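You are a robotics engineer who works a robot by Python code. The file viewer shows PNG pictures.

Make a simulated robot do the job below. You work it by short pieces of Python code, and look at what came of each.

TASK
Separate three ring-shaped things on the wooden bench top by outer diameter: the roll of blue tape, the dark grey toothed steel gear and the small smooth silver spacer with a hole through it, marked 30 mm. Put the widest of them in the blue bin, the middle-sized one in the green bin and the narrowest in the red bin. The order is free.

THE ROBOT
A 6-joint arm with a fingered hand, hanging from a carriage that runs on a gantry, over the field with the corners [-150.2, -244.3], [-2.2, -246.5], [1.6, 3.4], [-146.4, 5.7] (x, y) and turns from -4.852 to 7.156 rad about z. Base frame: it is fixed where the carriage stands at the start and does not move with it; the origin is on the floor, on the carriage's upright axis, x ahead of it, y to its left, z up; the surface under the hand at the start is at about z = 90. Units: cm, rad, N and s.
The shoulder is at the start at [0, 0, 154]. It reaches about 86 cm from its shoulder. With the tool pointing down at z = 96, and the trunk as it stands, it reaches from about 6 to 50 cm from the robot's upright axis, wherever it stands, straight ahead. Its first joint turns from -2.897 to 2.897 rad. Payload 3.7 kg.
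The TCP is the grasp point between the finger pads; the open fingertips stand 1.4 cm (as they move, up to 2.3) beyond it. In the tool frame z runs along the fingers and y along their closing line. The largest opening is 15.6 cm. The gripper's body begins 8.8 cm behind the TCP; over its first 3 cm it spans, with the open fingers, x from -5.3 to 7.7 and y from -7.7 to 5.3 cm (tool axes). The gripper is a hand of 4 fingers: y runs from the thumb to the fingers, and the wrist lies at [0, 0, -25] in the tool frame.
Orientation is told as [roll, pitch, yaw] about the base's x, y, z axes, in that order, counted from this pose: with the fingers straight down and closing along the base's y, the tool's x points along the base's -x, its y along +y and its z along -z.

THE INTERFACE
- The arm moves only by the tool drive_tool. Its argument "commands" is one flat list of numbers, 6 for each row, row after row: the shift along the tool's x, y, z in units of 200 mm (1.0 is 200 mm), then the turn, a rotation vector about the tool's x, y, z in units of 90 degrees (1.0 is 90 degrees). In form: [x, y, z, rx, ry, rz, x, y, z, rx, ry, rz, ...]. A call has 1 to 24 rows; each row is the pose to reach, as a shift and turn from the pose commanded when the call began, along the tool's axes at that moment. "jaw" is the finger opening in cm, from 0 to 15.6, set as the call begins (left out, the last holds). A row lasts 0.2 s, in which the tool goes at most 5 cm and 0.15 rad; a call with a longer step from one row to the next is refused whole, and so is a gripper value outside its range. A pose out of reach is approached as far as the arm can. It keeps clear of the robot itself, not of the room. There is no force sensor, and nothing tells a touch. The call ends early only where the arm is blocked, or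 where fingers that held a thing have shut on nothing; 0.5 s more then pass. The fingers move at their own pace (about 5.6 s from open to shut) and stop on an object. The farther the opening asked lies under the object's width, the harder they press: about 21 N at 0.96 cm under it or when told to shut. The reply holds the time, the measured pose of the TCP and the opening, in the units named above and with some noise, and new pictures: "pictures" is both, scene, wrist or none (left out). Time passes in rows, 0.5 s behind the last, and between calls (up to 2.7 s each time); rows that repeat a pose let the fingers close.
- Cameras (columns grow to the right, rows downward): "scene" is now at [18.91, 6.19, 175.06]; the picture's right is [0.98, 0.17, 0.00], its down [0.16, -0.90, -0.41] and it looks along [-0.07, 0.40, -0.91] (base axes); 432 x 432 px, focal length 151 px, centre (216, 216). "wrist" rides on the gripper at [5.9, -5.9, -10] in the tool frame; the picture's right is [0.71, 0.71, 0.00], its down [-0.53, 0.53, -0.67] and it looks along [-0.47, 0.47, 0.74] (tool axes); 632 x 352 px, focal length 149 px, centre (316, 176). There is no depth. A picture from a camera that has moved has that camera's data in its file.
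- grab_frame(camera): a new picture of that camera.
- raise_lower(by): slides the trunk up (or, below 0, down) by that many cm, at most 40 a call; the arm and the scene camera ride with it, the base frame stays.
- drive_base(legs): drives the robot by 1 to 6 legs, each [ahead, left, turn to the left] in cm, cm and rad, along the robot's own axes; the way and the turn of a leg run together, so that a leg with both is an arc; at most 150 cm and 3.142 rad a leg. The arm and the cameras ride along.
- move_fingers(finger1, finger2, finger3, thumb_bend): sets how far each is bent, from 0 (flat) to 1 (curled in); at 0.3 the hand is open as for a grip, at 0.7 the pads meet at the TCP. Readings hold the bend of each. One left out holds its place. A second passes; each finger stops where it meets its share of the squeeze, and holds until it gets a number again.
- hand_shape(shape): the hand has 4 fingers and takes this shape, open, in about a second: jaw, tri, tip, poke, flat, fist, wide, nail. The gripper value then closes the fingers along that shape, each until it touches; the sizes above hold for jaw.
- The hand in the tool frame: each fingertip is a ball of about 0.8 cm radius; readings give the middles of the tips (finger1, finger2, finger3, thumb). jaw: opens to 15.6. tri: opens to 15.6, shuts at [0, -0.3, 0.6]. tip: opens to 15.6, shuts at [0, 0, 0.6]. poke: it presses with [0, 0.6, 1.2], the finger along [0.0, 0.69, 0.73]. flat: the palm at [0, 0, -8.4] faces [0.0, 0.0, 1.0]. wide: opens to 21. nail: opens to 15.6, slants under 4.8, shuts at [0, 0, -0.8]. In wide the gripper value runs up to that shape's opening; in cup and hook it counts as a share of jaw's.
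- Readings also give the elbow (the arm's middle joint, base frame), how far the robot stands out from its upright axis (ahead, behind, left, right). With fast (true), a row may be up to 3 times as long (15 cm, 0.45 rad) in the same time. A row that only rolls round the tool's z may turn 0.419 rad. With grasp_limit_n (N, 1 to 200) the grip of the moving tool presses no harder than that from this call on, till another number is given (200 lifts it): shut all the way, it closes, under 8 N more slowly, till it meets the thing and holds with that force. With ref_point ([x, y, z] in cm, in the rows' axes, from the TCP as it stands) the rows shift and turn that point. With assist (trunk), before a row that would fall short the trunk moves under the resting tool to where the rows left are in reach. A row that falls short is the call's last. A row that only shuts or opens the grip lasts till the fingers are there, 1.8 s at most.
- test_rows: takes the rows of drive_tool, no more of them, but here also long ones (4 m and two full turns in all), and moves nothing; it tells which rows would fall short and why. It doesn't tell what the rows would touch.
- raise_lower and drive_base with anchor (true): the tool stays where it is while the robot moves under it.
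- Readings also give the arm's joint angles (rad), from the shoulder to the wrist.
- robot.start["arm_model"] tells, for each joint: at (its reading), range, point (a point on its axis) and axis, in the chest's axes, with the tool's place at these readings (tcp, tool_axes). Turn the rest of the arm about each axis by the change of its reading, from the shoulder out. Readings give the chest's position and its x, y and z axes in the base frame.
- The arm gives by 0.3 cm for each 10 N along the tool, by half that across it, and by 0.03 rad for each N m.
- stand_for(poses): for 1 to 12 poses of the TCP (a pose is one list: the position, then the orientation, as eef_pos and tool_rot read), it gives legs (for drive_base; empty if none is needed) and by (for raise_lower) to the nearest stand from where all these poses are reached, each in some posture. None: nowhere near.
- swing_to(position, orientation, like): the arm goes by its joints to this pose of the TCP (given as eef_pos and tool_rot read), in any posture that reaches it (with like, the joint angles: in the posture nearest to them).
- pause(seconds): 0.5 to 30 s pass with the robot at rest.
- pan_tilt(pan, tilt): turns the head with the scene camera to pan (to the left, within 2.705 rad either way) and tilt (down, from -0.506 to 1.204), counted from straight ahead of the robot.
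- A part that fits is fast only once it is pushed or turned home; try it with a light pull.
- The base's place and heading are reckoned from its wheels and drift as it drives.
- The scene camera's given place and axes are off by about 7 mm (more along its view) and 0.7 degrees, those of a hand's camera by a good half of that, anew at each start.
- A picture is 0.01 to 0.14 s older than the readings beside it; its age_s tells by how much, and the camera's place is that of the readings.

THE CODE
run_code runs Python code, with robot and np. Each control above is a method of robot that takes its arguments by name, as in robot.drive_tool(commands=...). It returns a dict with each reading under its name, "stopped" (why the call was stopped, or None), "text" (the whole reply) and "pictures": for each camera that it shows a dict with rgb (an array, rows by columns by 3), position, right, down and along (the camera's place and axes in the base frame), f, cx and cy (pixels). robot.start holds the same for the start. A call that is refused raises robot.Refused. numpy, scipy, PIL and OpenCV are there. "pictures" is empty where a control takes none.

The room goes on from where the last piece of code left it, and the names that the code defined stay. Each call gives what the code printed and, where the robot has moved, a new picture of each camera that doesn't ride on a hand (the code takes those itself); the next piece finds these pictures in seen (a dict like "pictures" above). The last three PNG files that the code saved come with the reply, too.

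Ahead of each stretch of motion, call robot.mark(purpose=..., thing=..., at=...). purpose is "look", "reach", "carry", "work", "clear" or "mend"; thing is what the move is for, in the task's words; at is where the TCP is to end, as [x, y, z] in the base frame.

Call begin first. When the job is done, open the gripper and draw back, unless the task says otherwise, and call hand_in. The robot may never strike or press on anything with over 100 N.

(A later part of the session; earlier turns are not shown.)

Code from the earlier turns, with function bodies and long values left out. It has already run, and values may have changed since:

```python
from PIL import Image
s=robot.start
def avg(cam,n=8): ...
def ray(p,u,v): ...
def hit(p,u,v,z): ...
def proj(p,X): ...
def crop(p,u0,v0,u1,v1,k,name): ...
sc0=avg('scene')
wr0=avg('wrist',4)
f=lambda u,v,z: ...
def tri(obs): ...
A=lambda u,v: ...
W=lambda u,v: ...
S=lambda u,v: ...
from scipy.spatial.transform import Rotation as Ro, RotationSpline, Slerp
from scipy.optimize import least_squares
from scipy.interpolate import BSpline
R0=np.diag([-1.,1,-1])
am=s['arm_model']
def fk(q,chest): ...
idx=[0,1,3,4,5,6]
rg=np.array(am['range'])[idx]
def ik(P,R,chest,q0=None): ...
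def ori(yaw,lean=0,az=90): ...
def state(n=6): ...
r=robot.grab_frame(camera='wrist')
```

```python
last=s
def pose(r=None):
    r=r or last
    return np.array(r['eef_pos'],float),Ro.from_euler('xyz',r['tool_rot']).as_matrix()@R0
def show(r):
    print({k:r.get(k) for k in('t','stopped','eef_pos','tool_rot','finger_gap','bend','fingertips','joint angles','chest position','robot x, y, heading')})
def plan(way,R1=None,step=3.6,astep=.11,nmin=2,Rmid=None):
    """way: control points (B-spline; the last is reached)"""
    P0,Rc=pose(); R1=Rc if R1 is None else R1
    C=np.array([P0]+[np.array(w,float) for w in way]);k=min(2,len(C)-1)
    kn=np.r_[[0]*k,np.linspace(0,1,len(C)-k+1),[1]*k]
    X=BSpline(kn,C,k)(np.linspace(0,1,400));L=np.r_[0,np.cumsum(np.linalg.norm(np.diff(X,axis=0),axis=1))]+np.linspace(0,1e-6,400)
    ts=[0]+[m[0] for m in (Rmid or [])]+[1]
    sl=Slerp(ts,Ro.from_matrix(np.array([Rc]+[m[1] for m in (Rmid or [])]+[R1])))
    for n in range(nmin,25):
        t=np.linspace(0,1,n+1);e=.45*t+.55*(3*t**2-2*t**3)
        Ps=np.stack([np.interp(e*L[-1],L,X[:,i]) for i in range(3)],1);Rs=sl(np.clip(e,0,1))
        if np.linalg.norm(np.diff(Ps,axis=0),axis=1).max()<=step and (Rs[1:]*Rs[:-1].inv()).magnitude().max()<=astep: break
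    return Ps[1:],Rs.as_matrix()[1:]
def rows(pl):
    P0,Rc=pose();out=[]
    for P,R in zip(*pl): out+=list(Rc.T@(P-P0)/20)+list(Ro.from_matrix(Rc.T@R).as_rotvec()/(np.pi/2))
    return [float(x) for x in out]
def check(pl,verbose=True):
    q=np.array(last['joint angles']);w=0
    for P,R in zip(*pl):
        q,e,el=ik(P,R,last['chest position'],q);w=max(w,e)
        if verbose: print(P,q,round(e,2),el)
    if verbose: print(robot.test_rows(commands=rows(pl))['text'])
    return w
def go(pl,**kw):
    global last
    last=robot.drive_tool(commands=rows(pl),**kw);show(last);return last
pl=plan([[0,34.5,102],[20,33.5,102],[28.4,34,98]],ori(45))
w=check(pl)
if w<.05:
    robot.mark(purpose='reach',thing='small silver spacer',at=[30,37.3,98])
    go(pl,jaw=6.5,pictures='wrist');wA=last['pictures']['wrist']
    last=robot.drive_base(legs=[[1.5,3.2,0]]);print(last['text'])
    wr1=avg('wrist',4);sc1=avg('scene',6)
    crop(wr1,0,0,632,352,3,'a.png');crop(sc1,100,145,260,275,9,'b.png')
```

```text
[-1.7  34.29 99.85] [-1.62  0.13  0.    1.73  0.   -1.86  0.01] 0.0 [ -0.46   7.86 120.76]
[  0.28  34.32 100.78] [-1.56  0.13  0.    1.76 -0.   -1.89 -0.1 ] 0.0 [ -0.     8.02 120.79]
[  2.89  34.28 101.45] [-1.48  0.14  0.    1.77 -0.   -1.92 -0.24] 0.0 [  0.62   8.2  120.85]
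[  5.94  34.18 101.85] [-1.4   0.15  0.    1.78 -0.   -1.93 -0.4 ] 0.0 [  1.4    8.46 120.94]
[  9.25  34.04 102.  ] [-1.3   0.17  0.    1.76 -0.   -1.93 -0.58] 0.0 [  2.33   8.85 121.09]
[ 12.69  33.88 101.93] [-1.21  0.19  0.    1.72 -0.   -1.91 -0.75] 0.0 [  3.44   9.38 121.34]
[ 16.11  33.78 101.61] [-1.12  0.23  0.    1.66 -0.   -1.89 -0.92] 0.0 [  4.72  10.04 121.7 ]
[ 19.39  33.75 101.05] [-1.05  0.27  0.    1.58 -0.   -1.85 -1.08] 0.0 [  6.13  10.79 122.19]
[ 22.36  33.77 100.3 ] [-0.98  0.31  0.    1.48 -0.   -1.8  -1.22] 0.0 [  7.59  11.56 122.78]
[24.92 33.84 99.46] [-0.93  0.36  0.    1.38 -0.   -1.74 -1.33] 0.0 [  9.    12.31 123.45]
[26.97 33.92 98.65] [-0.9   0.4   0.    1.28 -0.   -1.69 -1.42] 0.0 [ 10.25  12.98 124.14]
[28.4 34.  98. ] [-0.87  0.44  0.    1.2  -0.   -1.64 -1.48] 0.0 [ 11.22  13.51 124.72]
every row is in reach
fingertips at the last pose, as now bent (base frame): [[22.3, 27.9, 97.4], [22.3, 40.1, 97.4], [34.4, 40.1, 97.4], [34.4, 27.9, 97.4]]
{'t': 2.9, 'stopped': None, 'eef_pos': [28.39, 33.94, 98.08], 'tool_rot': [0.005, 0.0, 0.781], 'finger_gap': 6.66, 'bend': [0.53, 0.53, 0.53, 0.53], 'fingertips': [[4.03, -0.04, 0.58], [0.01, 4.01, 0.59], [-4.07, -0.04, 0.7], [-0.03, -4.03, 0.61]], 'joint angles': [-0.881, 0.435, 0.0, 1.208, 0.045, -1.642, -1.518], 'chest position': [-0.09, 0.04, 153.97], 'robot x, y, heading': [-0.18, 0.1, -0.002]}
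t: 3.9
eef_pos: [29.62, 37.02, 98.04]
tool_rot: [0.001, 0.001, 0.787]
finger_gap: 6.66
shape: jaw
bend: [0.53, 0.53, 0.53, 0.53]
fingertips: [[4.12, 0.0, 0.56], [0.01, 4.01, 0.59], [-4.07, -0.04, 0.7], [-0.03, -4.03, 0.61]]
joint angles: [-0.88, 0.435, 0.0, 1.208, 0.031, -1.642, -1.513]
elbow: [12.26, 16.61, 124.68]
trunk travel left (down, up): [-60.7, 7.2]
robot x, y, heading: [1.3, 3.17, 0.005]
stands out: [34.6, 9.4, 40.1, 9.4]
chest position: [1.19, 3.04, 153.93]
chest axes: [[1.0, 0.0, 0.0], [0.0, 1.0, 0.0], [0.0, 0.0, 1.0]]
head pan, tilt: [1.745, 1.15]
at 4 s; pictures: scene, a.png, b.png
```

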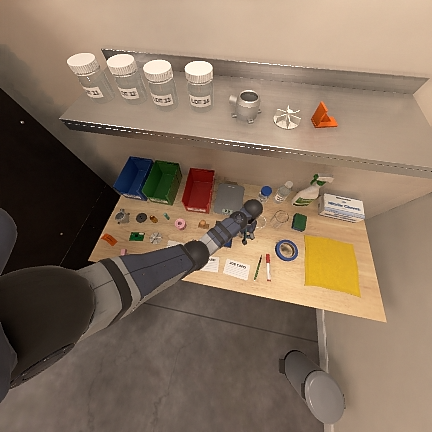

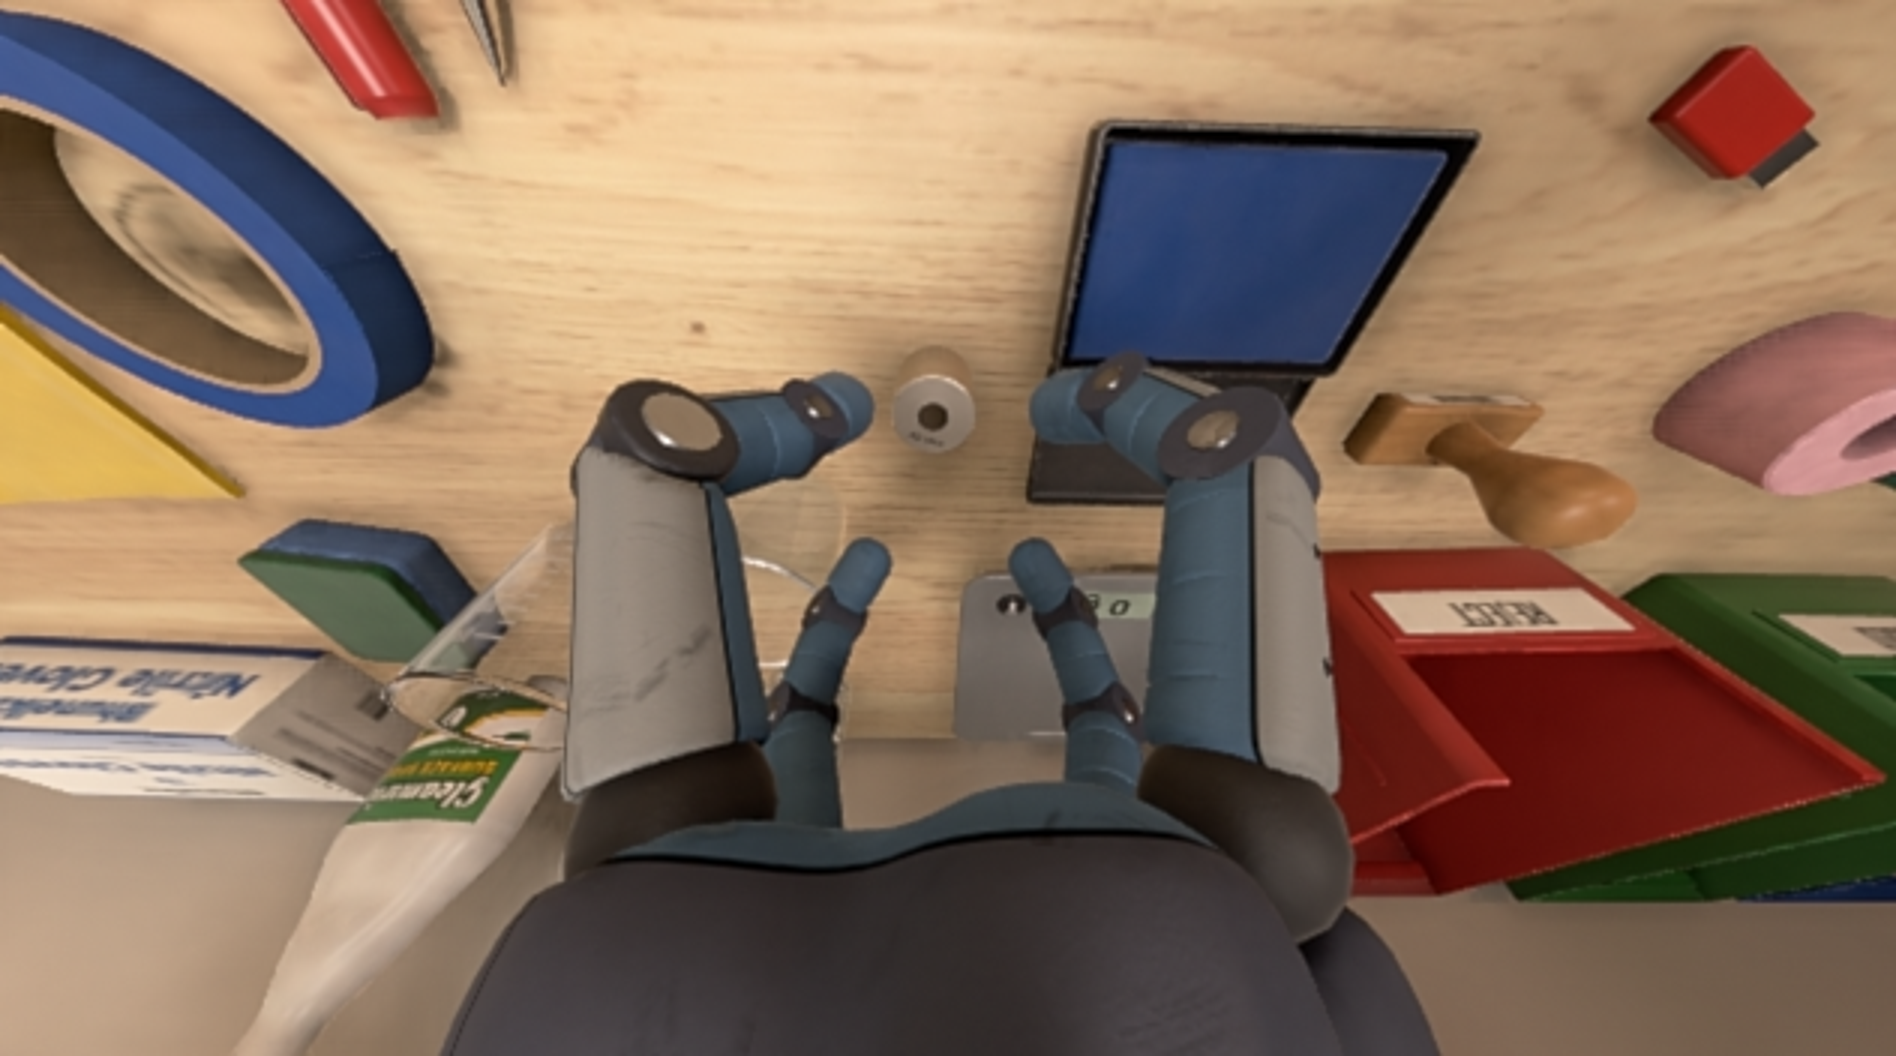

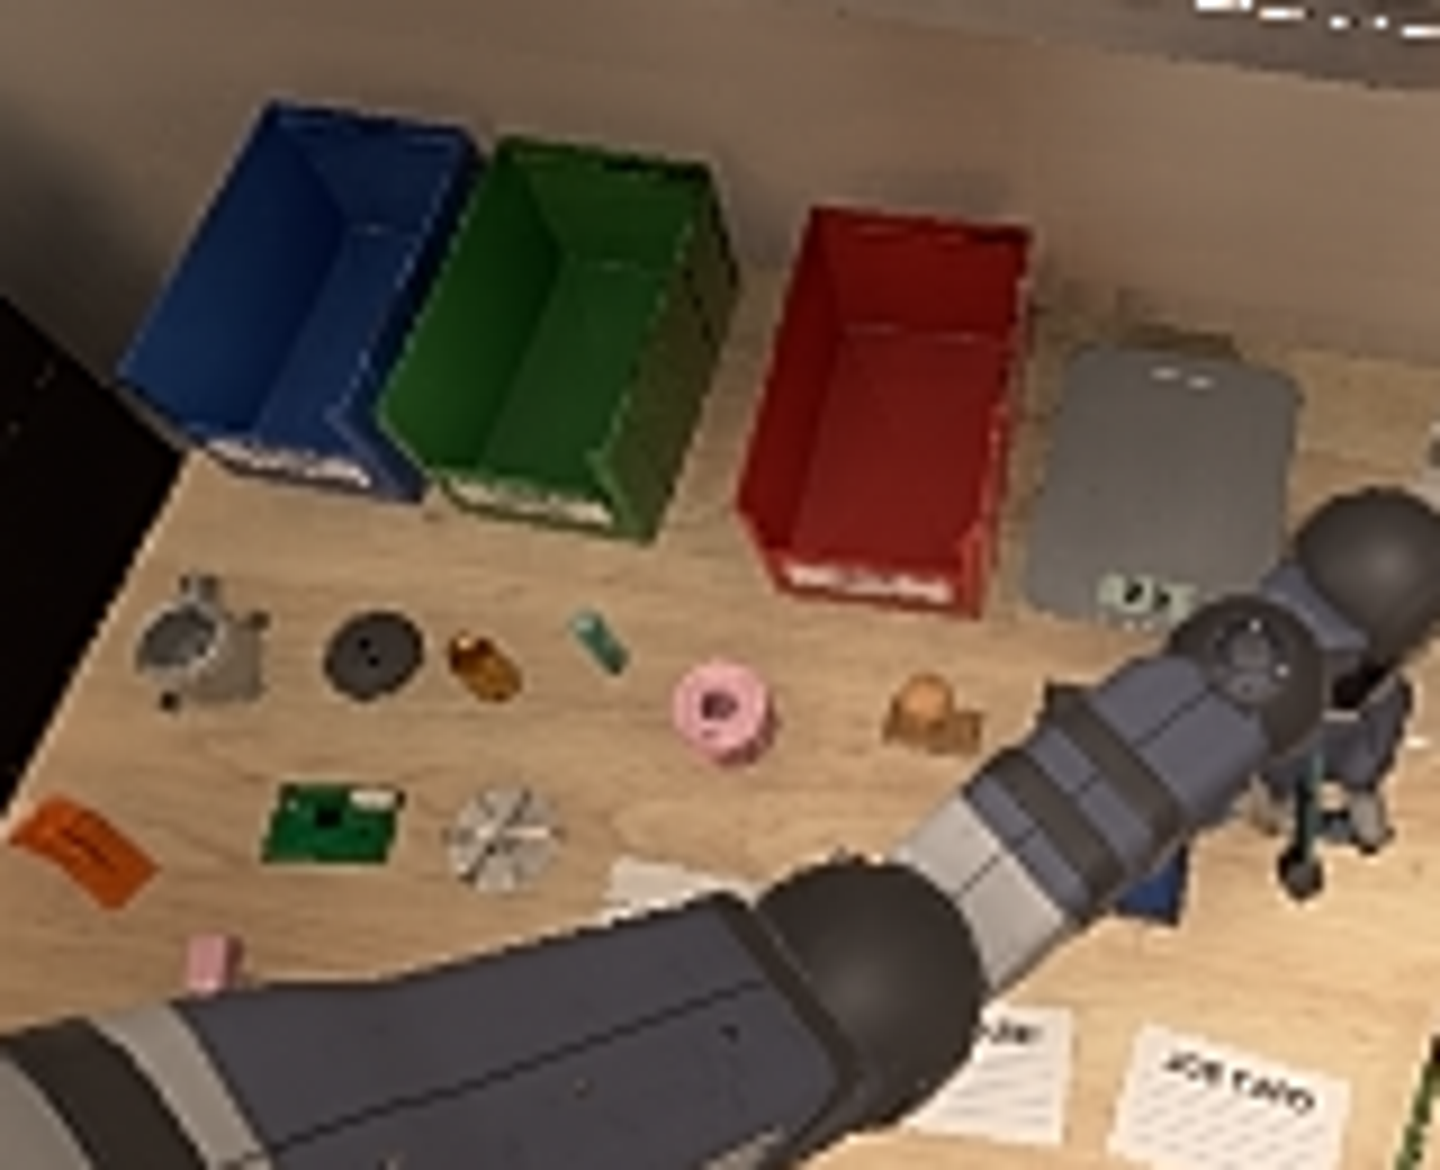

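```python
from PIL import ImageDraw
def circ(c,r,z,n=120):
    a=np.linspace(0,2*np.pi,n);return np.stack([c[0]+r*np.cos(a),c[1]+r*np.sin(a),np.full(n,z)],1)
def overlay(p,box,k,curves,name):
    u0,v0,u1,v1=box
    im=Image.fromarray(p['rgb'][v0:v1,u0:u1]).resize(((u1-u0)*k,(v1-v0)*k),Image.BICUBIC);d=ImageDraw.Draw(im)
    for c in curves: d.line([tuple(x) for x in (proj(p,c)-[u0,v0])*k],fill=(255,0,255),width=1)
    im.save(name)
def fitc(P):
    P=np.array(P)[:,:2];o=least_squares(lambda x:np.linalg.norm(P-x[:2],axis=1)-x[2],[*P.mean(0),2]);return o.x,np.abs(o.fun).max()
W1=lambda u,v:(wr1,u/3,v/3)
for z in (92,92.5,93):
    print(z,'spacer top',fitc([hit(*W1(*a),z) for a in [(892,412),(976,412),(934,374),(934,451)]]))
    print(z,'tape top',fitc([hit(*W1(*a),z) for a in [(0,52),(150,108),(250,185),(330,272),(372,350),(378,395),(310,427),(200,398),(100,353)]]))
print('spacer bottom near',hit(*W1(934,346),90))
print('tape bottom',fitc([hit(*W1(*a),90) for a in [(0,10),(100,32),(200,80),(300,152),(390,250),(425,315),(435,355)]]))
print('red',[hit(*W1(*a),102) for a in [(1508,781),(1480,783),(1882,777),(1440,893)]],[hit(*W1(*a),90) for a in [(1545,548),(1330,552)]],[hit(*W1(*a),96.5) for a in [(1410,655),(1675,647)]])
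crop(wr1,285,100,340,165,16,'a.png');crop(wA,265,115,330,180,16,'b.png');crop(wA,0,0,632,352,3,'c.png')
print(wr1['position'],wA['position'])
```

```text
92 spacer top (array([30.09, 37.02,  1.65]), np.float64(0.0022424897683543943))
92 tape top (array([54.71, 32.11,  5.49]), np.float64(0.3561322530067521))
92.5 spacer top (array([30.08, 36.76,  1.6 ]), np.float64(0.0021725867288766576))
92.5 tape top (array([53.92, 32.  ,  5.32]), np.float64(0.3450308736926617))
93 spacer top (array([30.06, 36.49,  1.55]), np.float64(0.002102683689071183))
93 tape top (array([53.14, 31.89,  5.15]), np.float64(0.33392949432685803))
spacer bottom near [30.1  35.07 90.  ]
tape bottom (array([54.45, 31.92,  5.53]), np.float64(0.06431860354243302))
red [array([  8.45,  46.8 , 102.  ]), array([  9.35,  47.  , 102.  ]), array([ -5.3 ,  46.46, 102.  ]), array([ -5.23,  68.57, 102.  ])] [array([-4.56, 46.3 , 90.  ]), array([ 7.57, 46.64, 90.  ])] [array([ 7.76, 46.98, 96.5 ]), array([-4.09, 46.32, 96.5 ])]
[ 29.63  28.57 108.04] [ 28.26  25.4  108.06]
at 4 s; pictures: a.png, b.png, c.png
```

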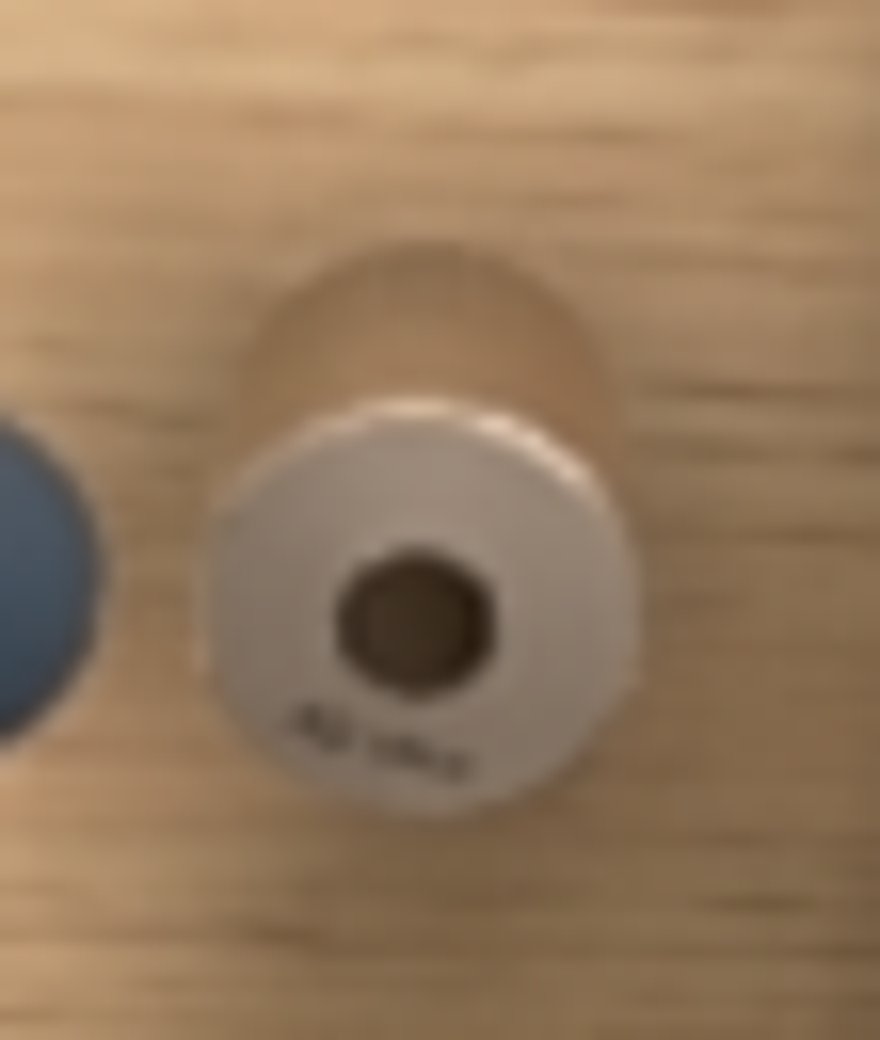

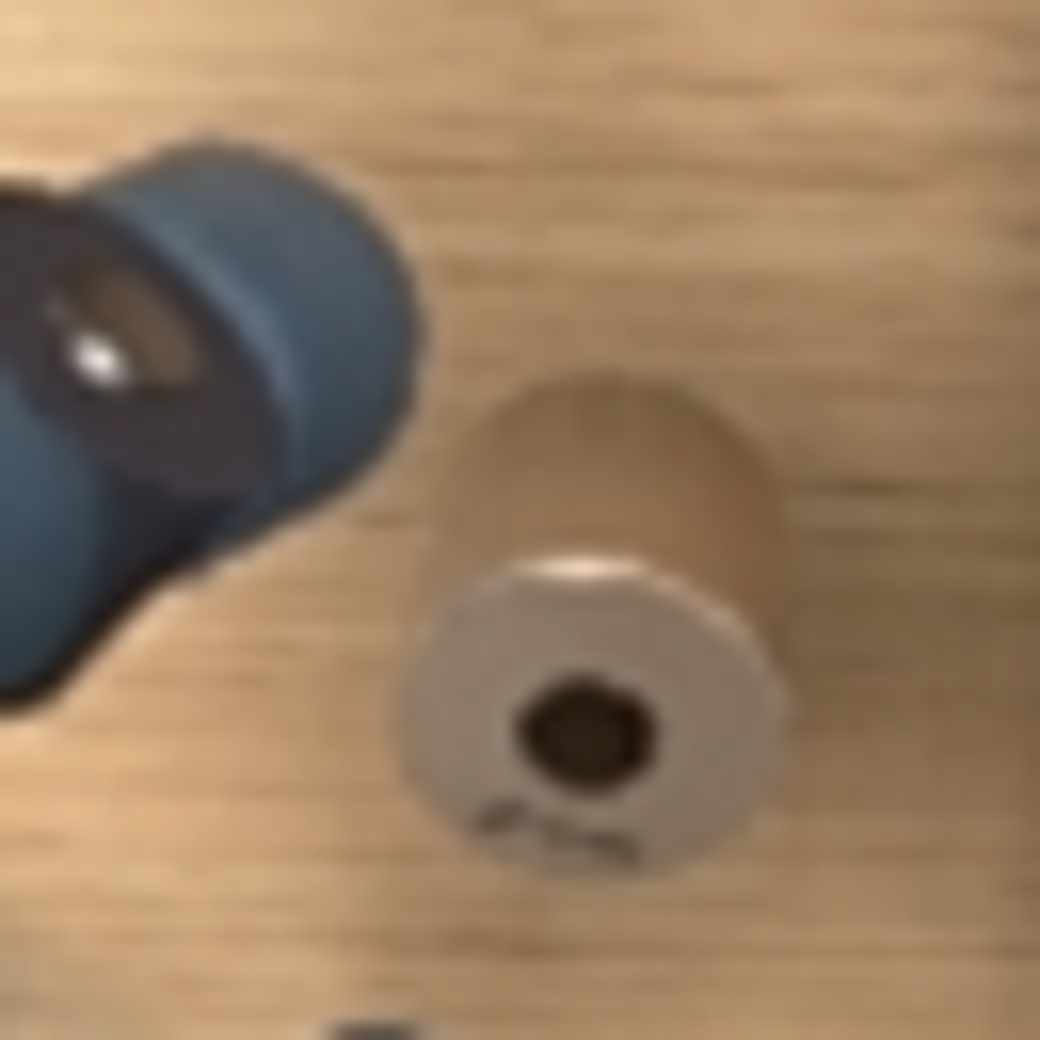

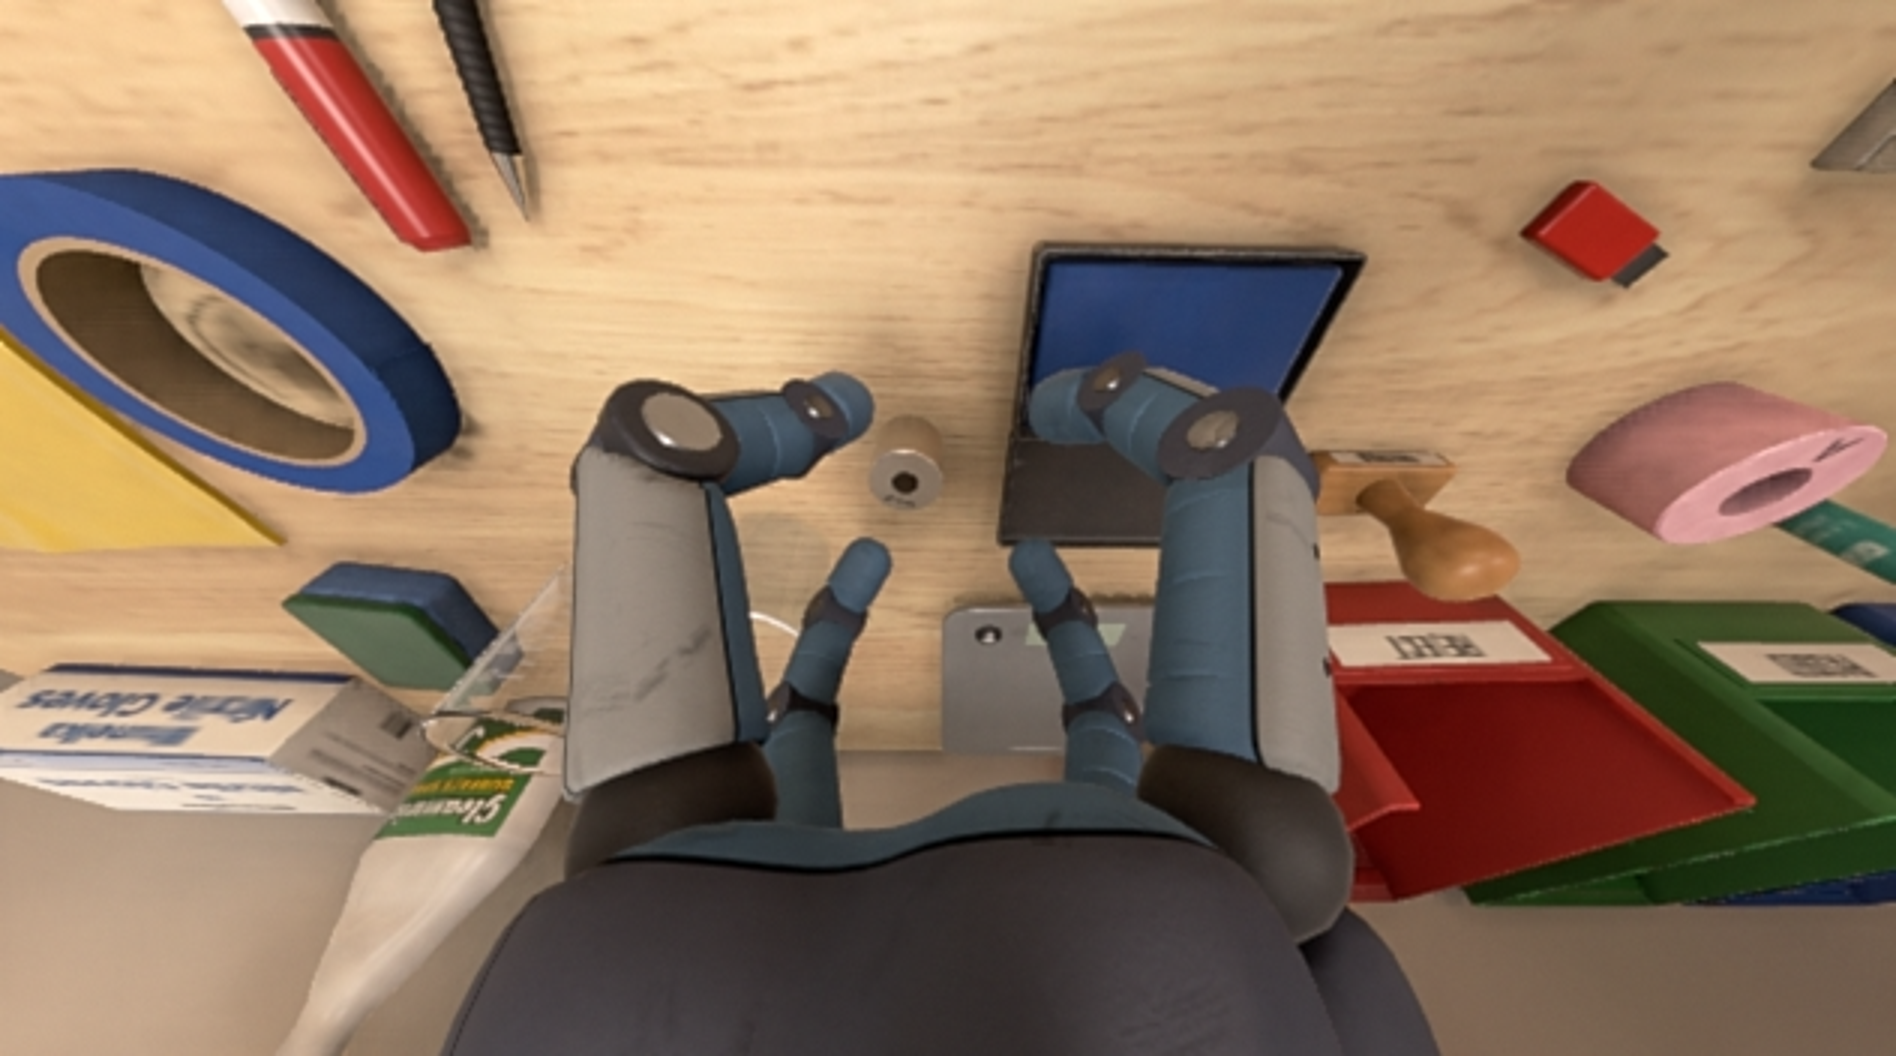

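```python
P,R=pose()
tips=np.array(last['fingertips'])@R.T+P
print(proj(wr1,tips)*3)
def toolhit(p,u,v,ax,val):
    o=R.T@(p['position']-P);d=R.T@ray(p,u,v);return o+d*(val-o[ax])/d[ax]
print('f1 knuckle',toolhit(*W1(1213,428),1,-.9),toolhit(*W1(1290,415),1,-.9),toolhit(*W1(1110,378),1,-.8),toolhit(*W1(1338,785),1,-.9))
print('thumb knuckle',toolhit(*W1(680,422),0,.9),toolhit(*W1(605,400),0,.9),toolhit(*W1(568,795),0,.9))
WA=lambda u,v:(wA,u/3,v/3)
print('hole',tri([(wr1,285+416/16,100+623/16),(wA,265+587/16,115+735/16),(sc0,210+415/12,195+404/12)]))
print('tape inner',fitc([hit(*WA(*a),92.4) for a in [(35,270),(70,249),(160,268),(260,327),(340,405),(355,440),(310,459),(200,420),(100,350)]]))
B=lambda u,v:(sc0,210+u/12,195+v/12)
print('tape scene core outer',fitc([hit(*B(*a),92.4) for a in [(861,575),(925,503),(1047,615),(970,690)]]))
```

```text
[[1058.49  414.18]
 [1028.33  565.5 ]
 [ 862.51  563.5 ]
 [ 836.03  415.87]]
f1 knuckle [ 6.43 -0.9  -4.18] [ 7.17 -0.9  -4.77] [ 5.64 -0.8  -0.99] [ 5.43 -0.9  -8.71]
thumb knuckle [ 0.9  -6.45 -4.05] [ 0.9  -7.24 -4.5 ] [ 0.9  -5.27 -8.74]
hole (array([30.28, 38.05, 90.65]), [array([-0.75,  1.59]), array([-0.03, -0.4 ]), array([-0.22,  0.22])])
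tape inner (array([54.24, 31.77,  3.57]), np.float64(0.25172601435669995))
tape scene core outer (array([55.48, 32.6 ,  4.28]), np.float64(0.08495778440715984))
at 4 s; pictures: none, as the robot has not moved
```

```python
robot.mark(purpose='reach',thing='small silver spacer',at=[30.15,36.8,92.2])
pl=plan([[30.15,36.8,96.5],[30.15,36.8,92.2]],ori(45),step=1.8)
assert check(pl,False)<.05
go(pl,jaw=4.8,pictures='wrist');w2=last['pictures']['wrist']
overlay(w2,(180,80,450,290),5,[circ((30.15,36.8),1.5,92.8),circ((30.15,36.8),1.5,90)],'a.png')
```

```text
{'t': 5.2, 'stopped': None, 'eef_pos': [30.05, 36.95, 92.11], 'tool_rot': [0.001, 0.003, 0.787], 'finger_gap': 4.82, 'bend': [0.6, 0.6, 0.6, 0.58], 'fingertips': [[2.81, -0.01, 0.46], [-0.1, 2.83, 0.48], [-2.83, 0.07, 0.54], [-0.09, -2.97, 0.58]], 'joint angles': [-0.86, 0.49, 0.0, 0.888, -0.012, -1.381, -1.487], 'chest position': [1.19, 3.04, 153.93], 'robot x, y, heading': [1.3, 3.17, 0.005]}
at 5 s; pictures: scene, a.png
```

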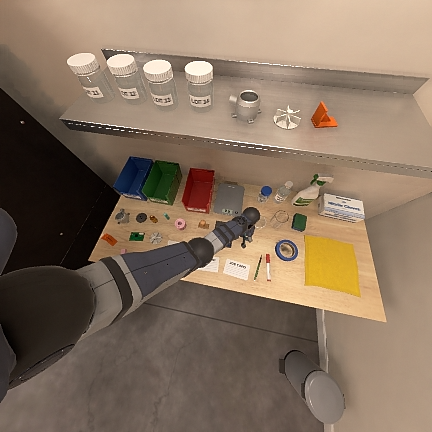

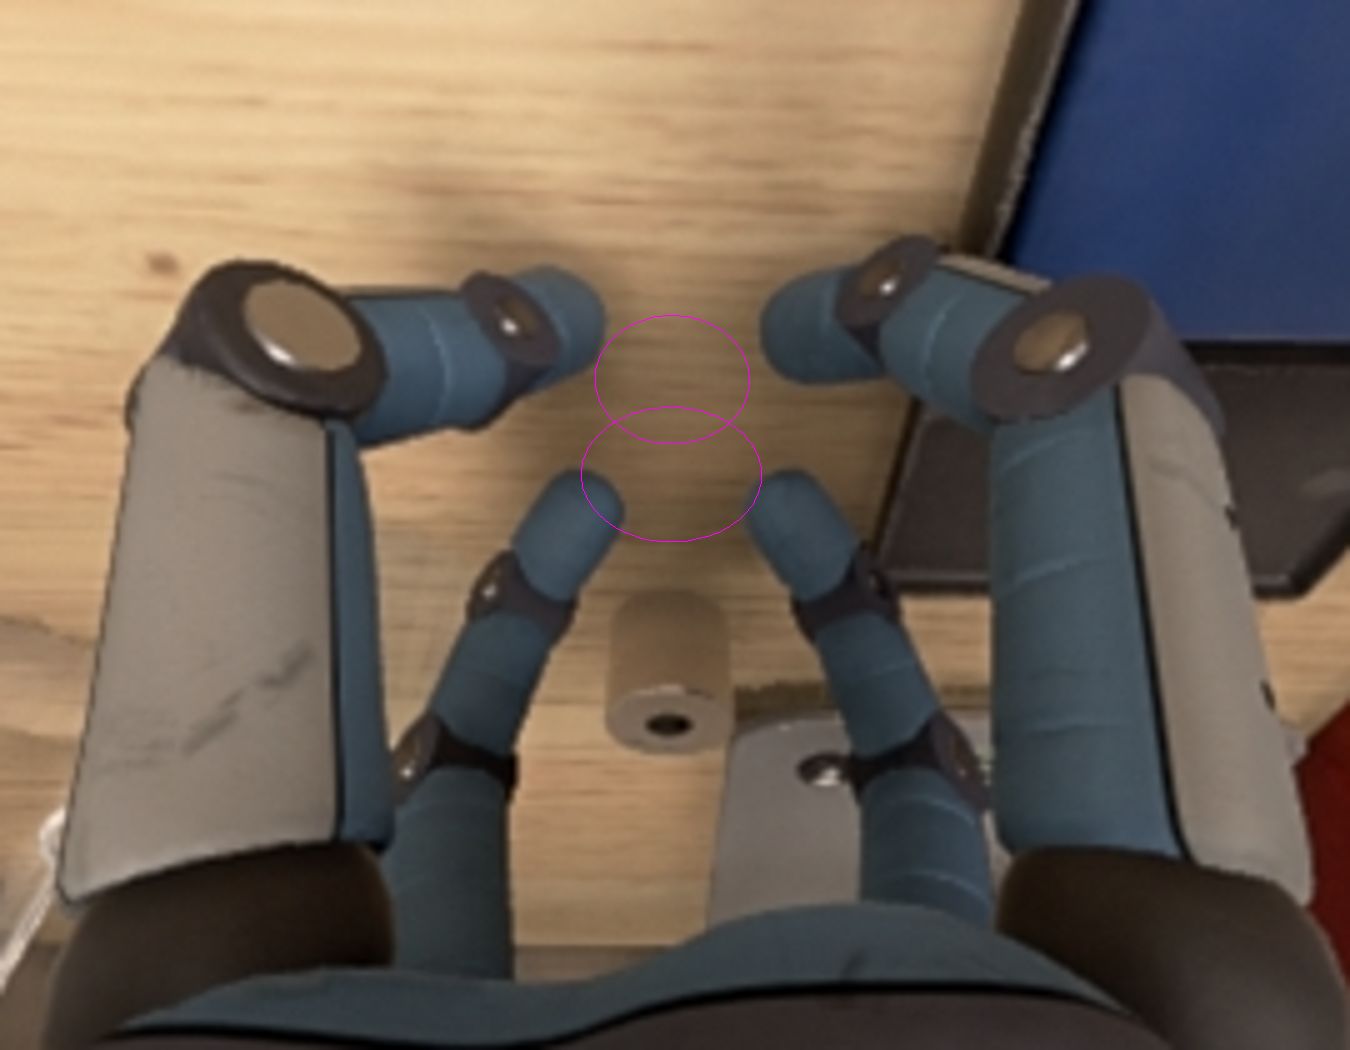

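```python
w3=avg('wrist',4);sc2=avg('scene',6)
crop(w3,0,0,632,352,3,'a.png');crop(w3,285,180,345,245,16,'b.png');crop(sc2,100,145,370,300,6,'c.png')
print(hit(w2,180+668/5,80+590/5,90),[hit(w2,180+668/5,80+724/5,z) for z in (92.5,93)],[hit(w2,180+668/5,80+684/5,z) for z in (92.5,93)])
```

```text
[30.28 43.02 90.  ] [array([30.28, 45.07, 92.5 ]), array([30.27, 44.2 , 93.  ])] [array([30.26, 43.33, 92.5 ]), array([30.25, 42.56, 93.  ])]
at 5 s; pictures: a.png, b.png, c.png
```

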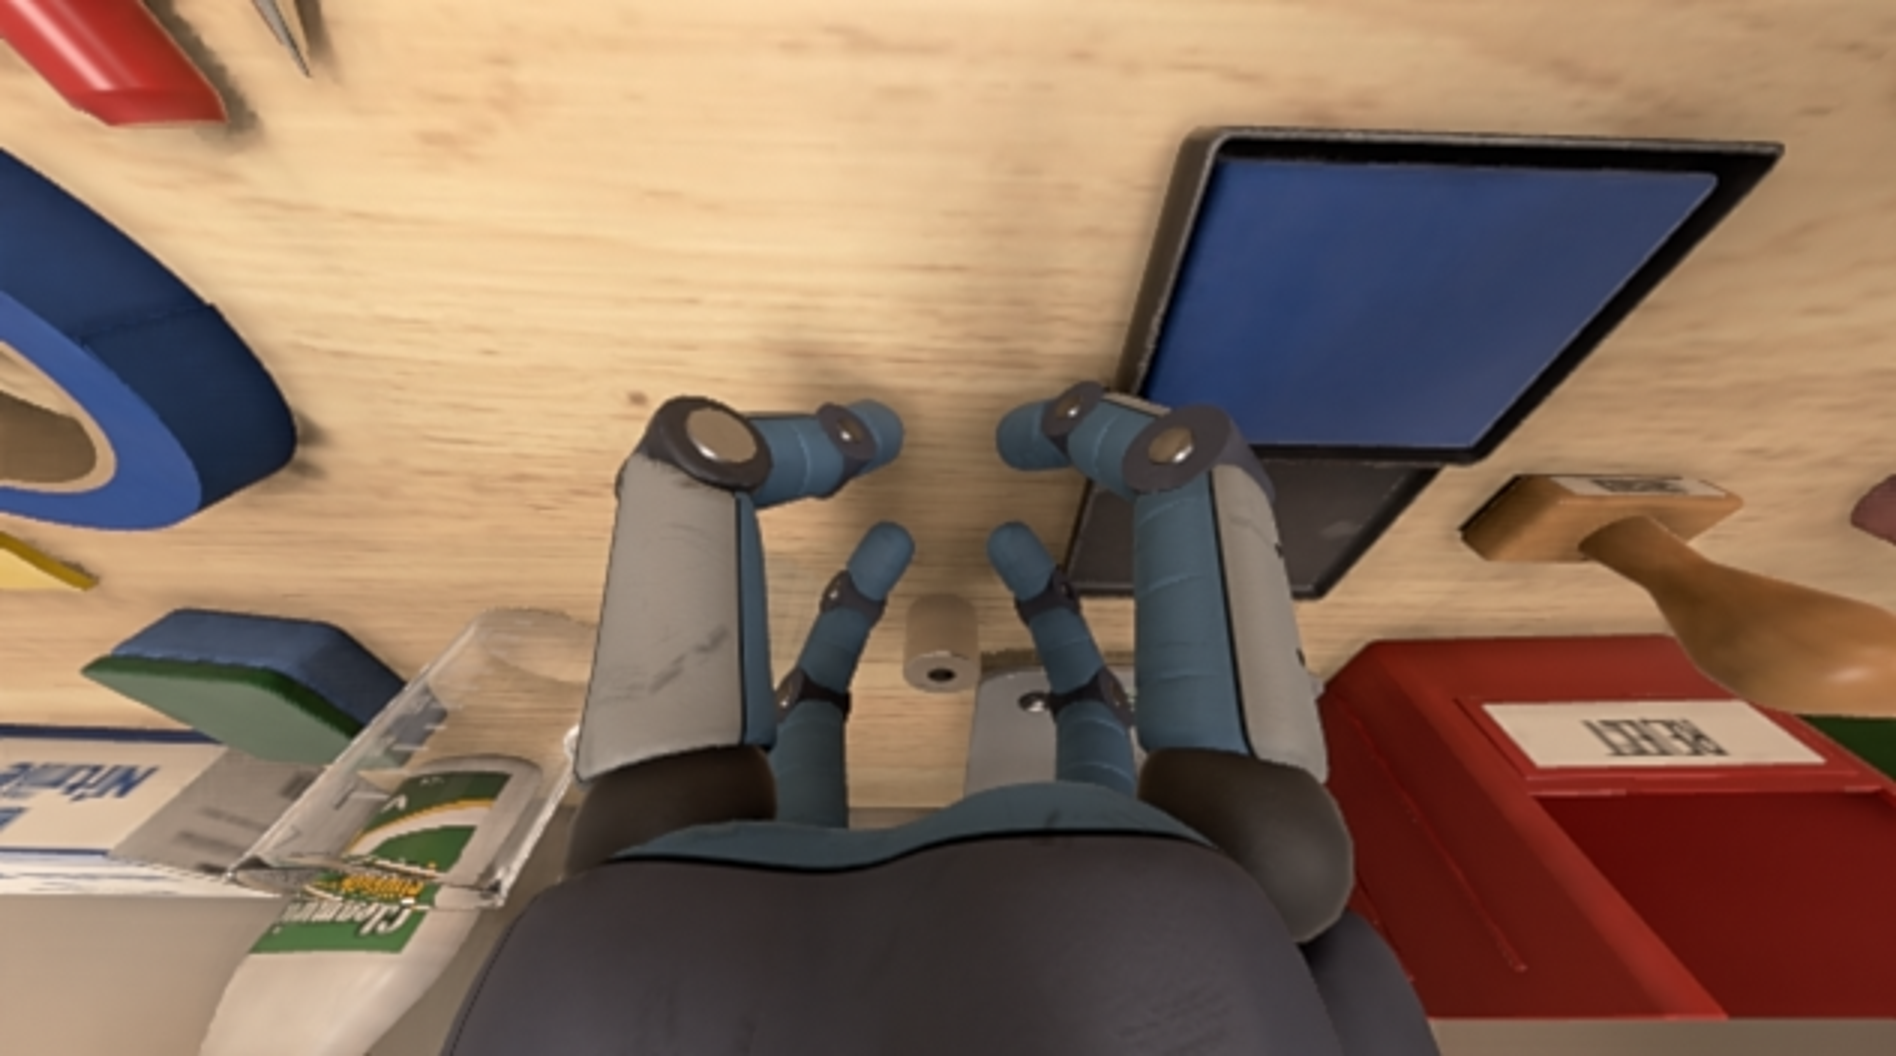

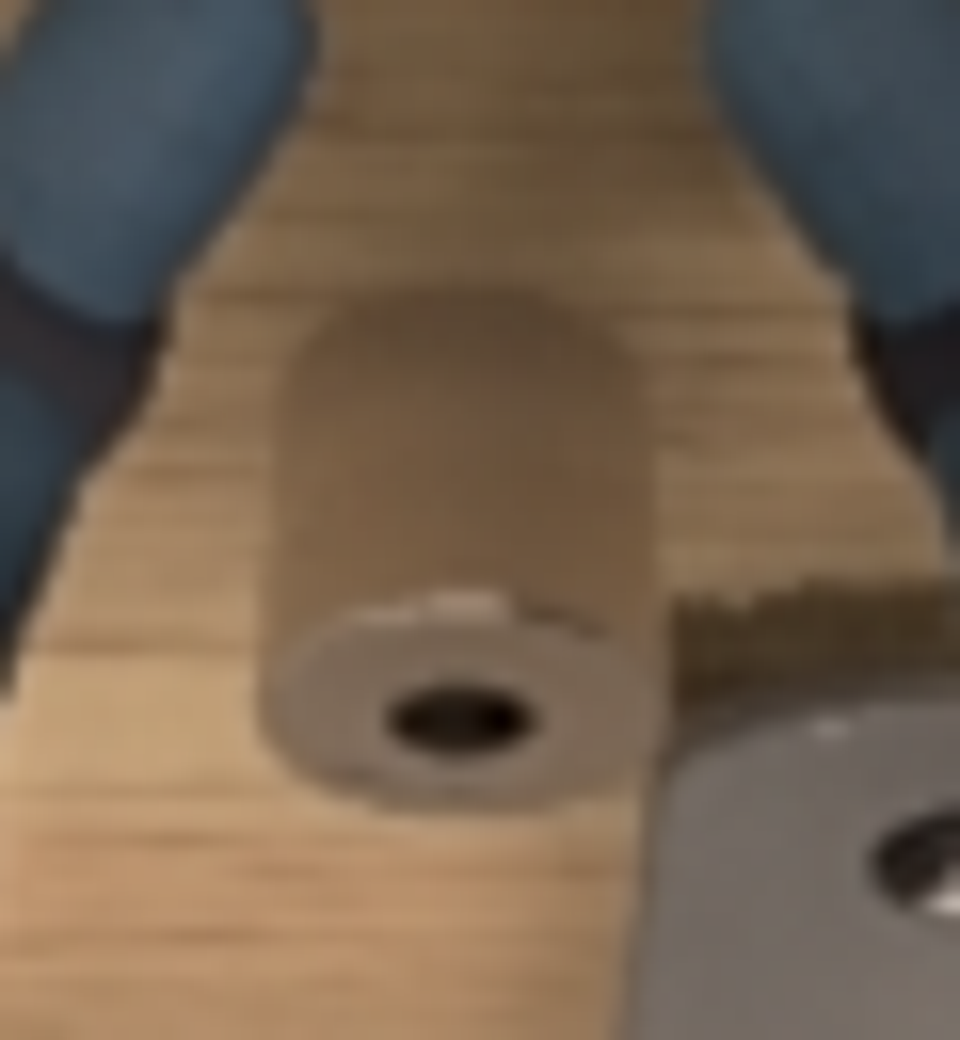

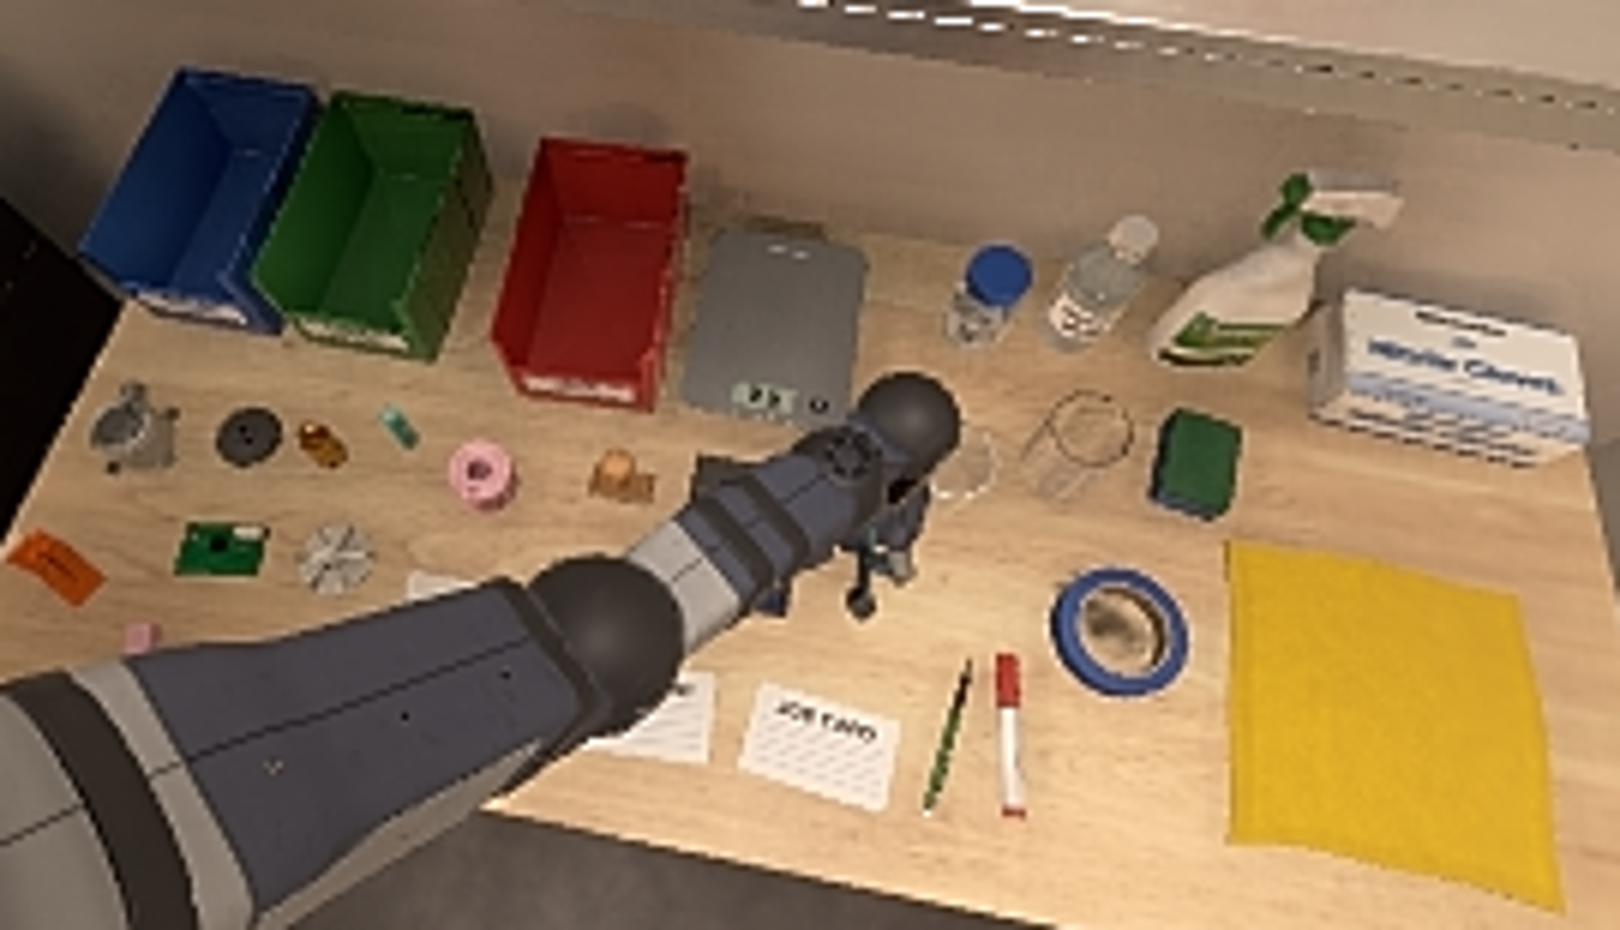

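```python
cs={}
for z in (95,96,97,98,99,100):
    c,e=fitc([hit(*B(*a),z) for a in [(535,255),(560,202),(615,183),(680,210),(706,268),(680,318),(600,333),(550,300)]]);cs[z]=c
    print(z,c,e,[round(np.linalg.norm(hit(*a,z)[:2]-c[:2]),2) for a in [W1(748,562),W1(810,583),W1(775,664),WA(752,615),WA(797,635),(w3,570/3,740/3)]])
for z in (97,99,101):
    print('beaker',z,fitc([hit(*B(*a),z) for a in [(806,190),(840,135),(930,140),(970,210),(905,274),(830,240)]]))
cv=[circ(cs[z],cs[z][2],z) for z in (97,)]
overlay(wr1,(170,130,380,280),7,cv,'a.png');overlay(w3,(150,170,380,300),7,cv,'b.png')
print('scale corner',[hit(*W1(965,578),z) for z in (91.5,92.5)],[hit(w3,985/3,672/3,z) for z in (91.5,92.5)])
print('inkpad corner',hit(*W1(1028,500),90.5))
```

```text
95 [38.82 45.65  4.09] 0.12999445640897278 [np.float64(3.51), np.float64(3.81), np.float64(4.58), np.float64(3.24), np.float64(3.3), np.float64(5.07)]
96 [38.57 45.16  4.03] 0.12837074355357236 [np.float64(4.15), np.float64(4.36), np.float64(3.43), np.float64(4.18), np.float64(4.06), np.float64(4.03)]
97 [38.33 44.67  3.98] 0.1267470306045455 [np.float64(4.8), np.float64(4.95), np.float64(2.41), np.float64(5.13), np.float64(4.91), np.float64(4.45)]
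98 [38.08 44.17  3.93] 0.12512331771341278 [np.float64(5.46), np.float64(5.57), np.float64(1.72), np.float64(6.08), np.float64(5.81), np.float64(6.03)]
99 [37.83 43.68  3.88] 0.12349960476987398 [np.float64(6.12), np.float64(6.2), np.float64(1.81), np.float64(7.03), np.float64(6.74), np.float64(8.13)]
100 [37.58 43.19  3.83] 0.12187589186402059 [np.float64(6.79), np.float64(6.84), np.float64(2.59), np.float64(7.98), np.float64(7.69), np.float64(10.43)]
beaker 97 (array([50.83, 50.1 ,  3.9 ]), np.float64(0.12929925523554386))
beaker 99 (array([50.02, 48.97,  3.8 ]), np.float64(0.12598643804503018))
beaker 101 (array([49.2 , 47.85,  3.7 ]), np.float64(0.12267362086536471))
scale corner [array([28.55, 47.2 , 91.5 ]), array([28.62, 46.07, 92.5 ])] [array([28.32, 46.61, 91.5 ]), array([28.49, 44.89, 92.5 ])]
inkpad corner [25.51 42.47 90.5 ]
at 5 s; pictures: a.png, b.png
```

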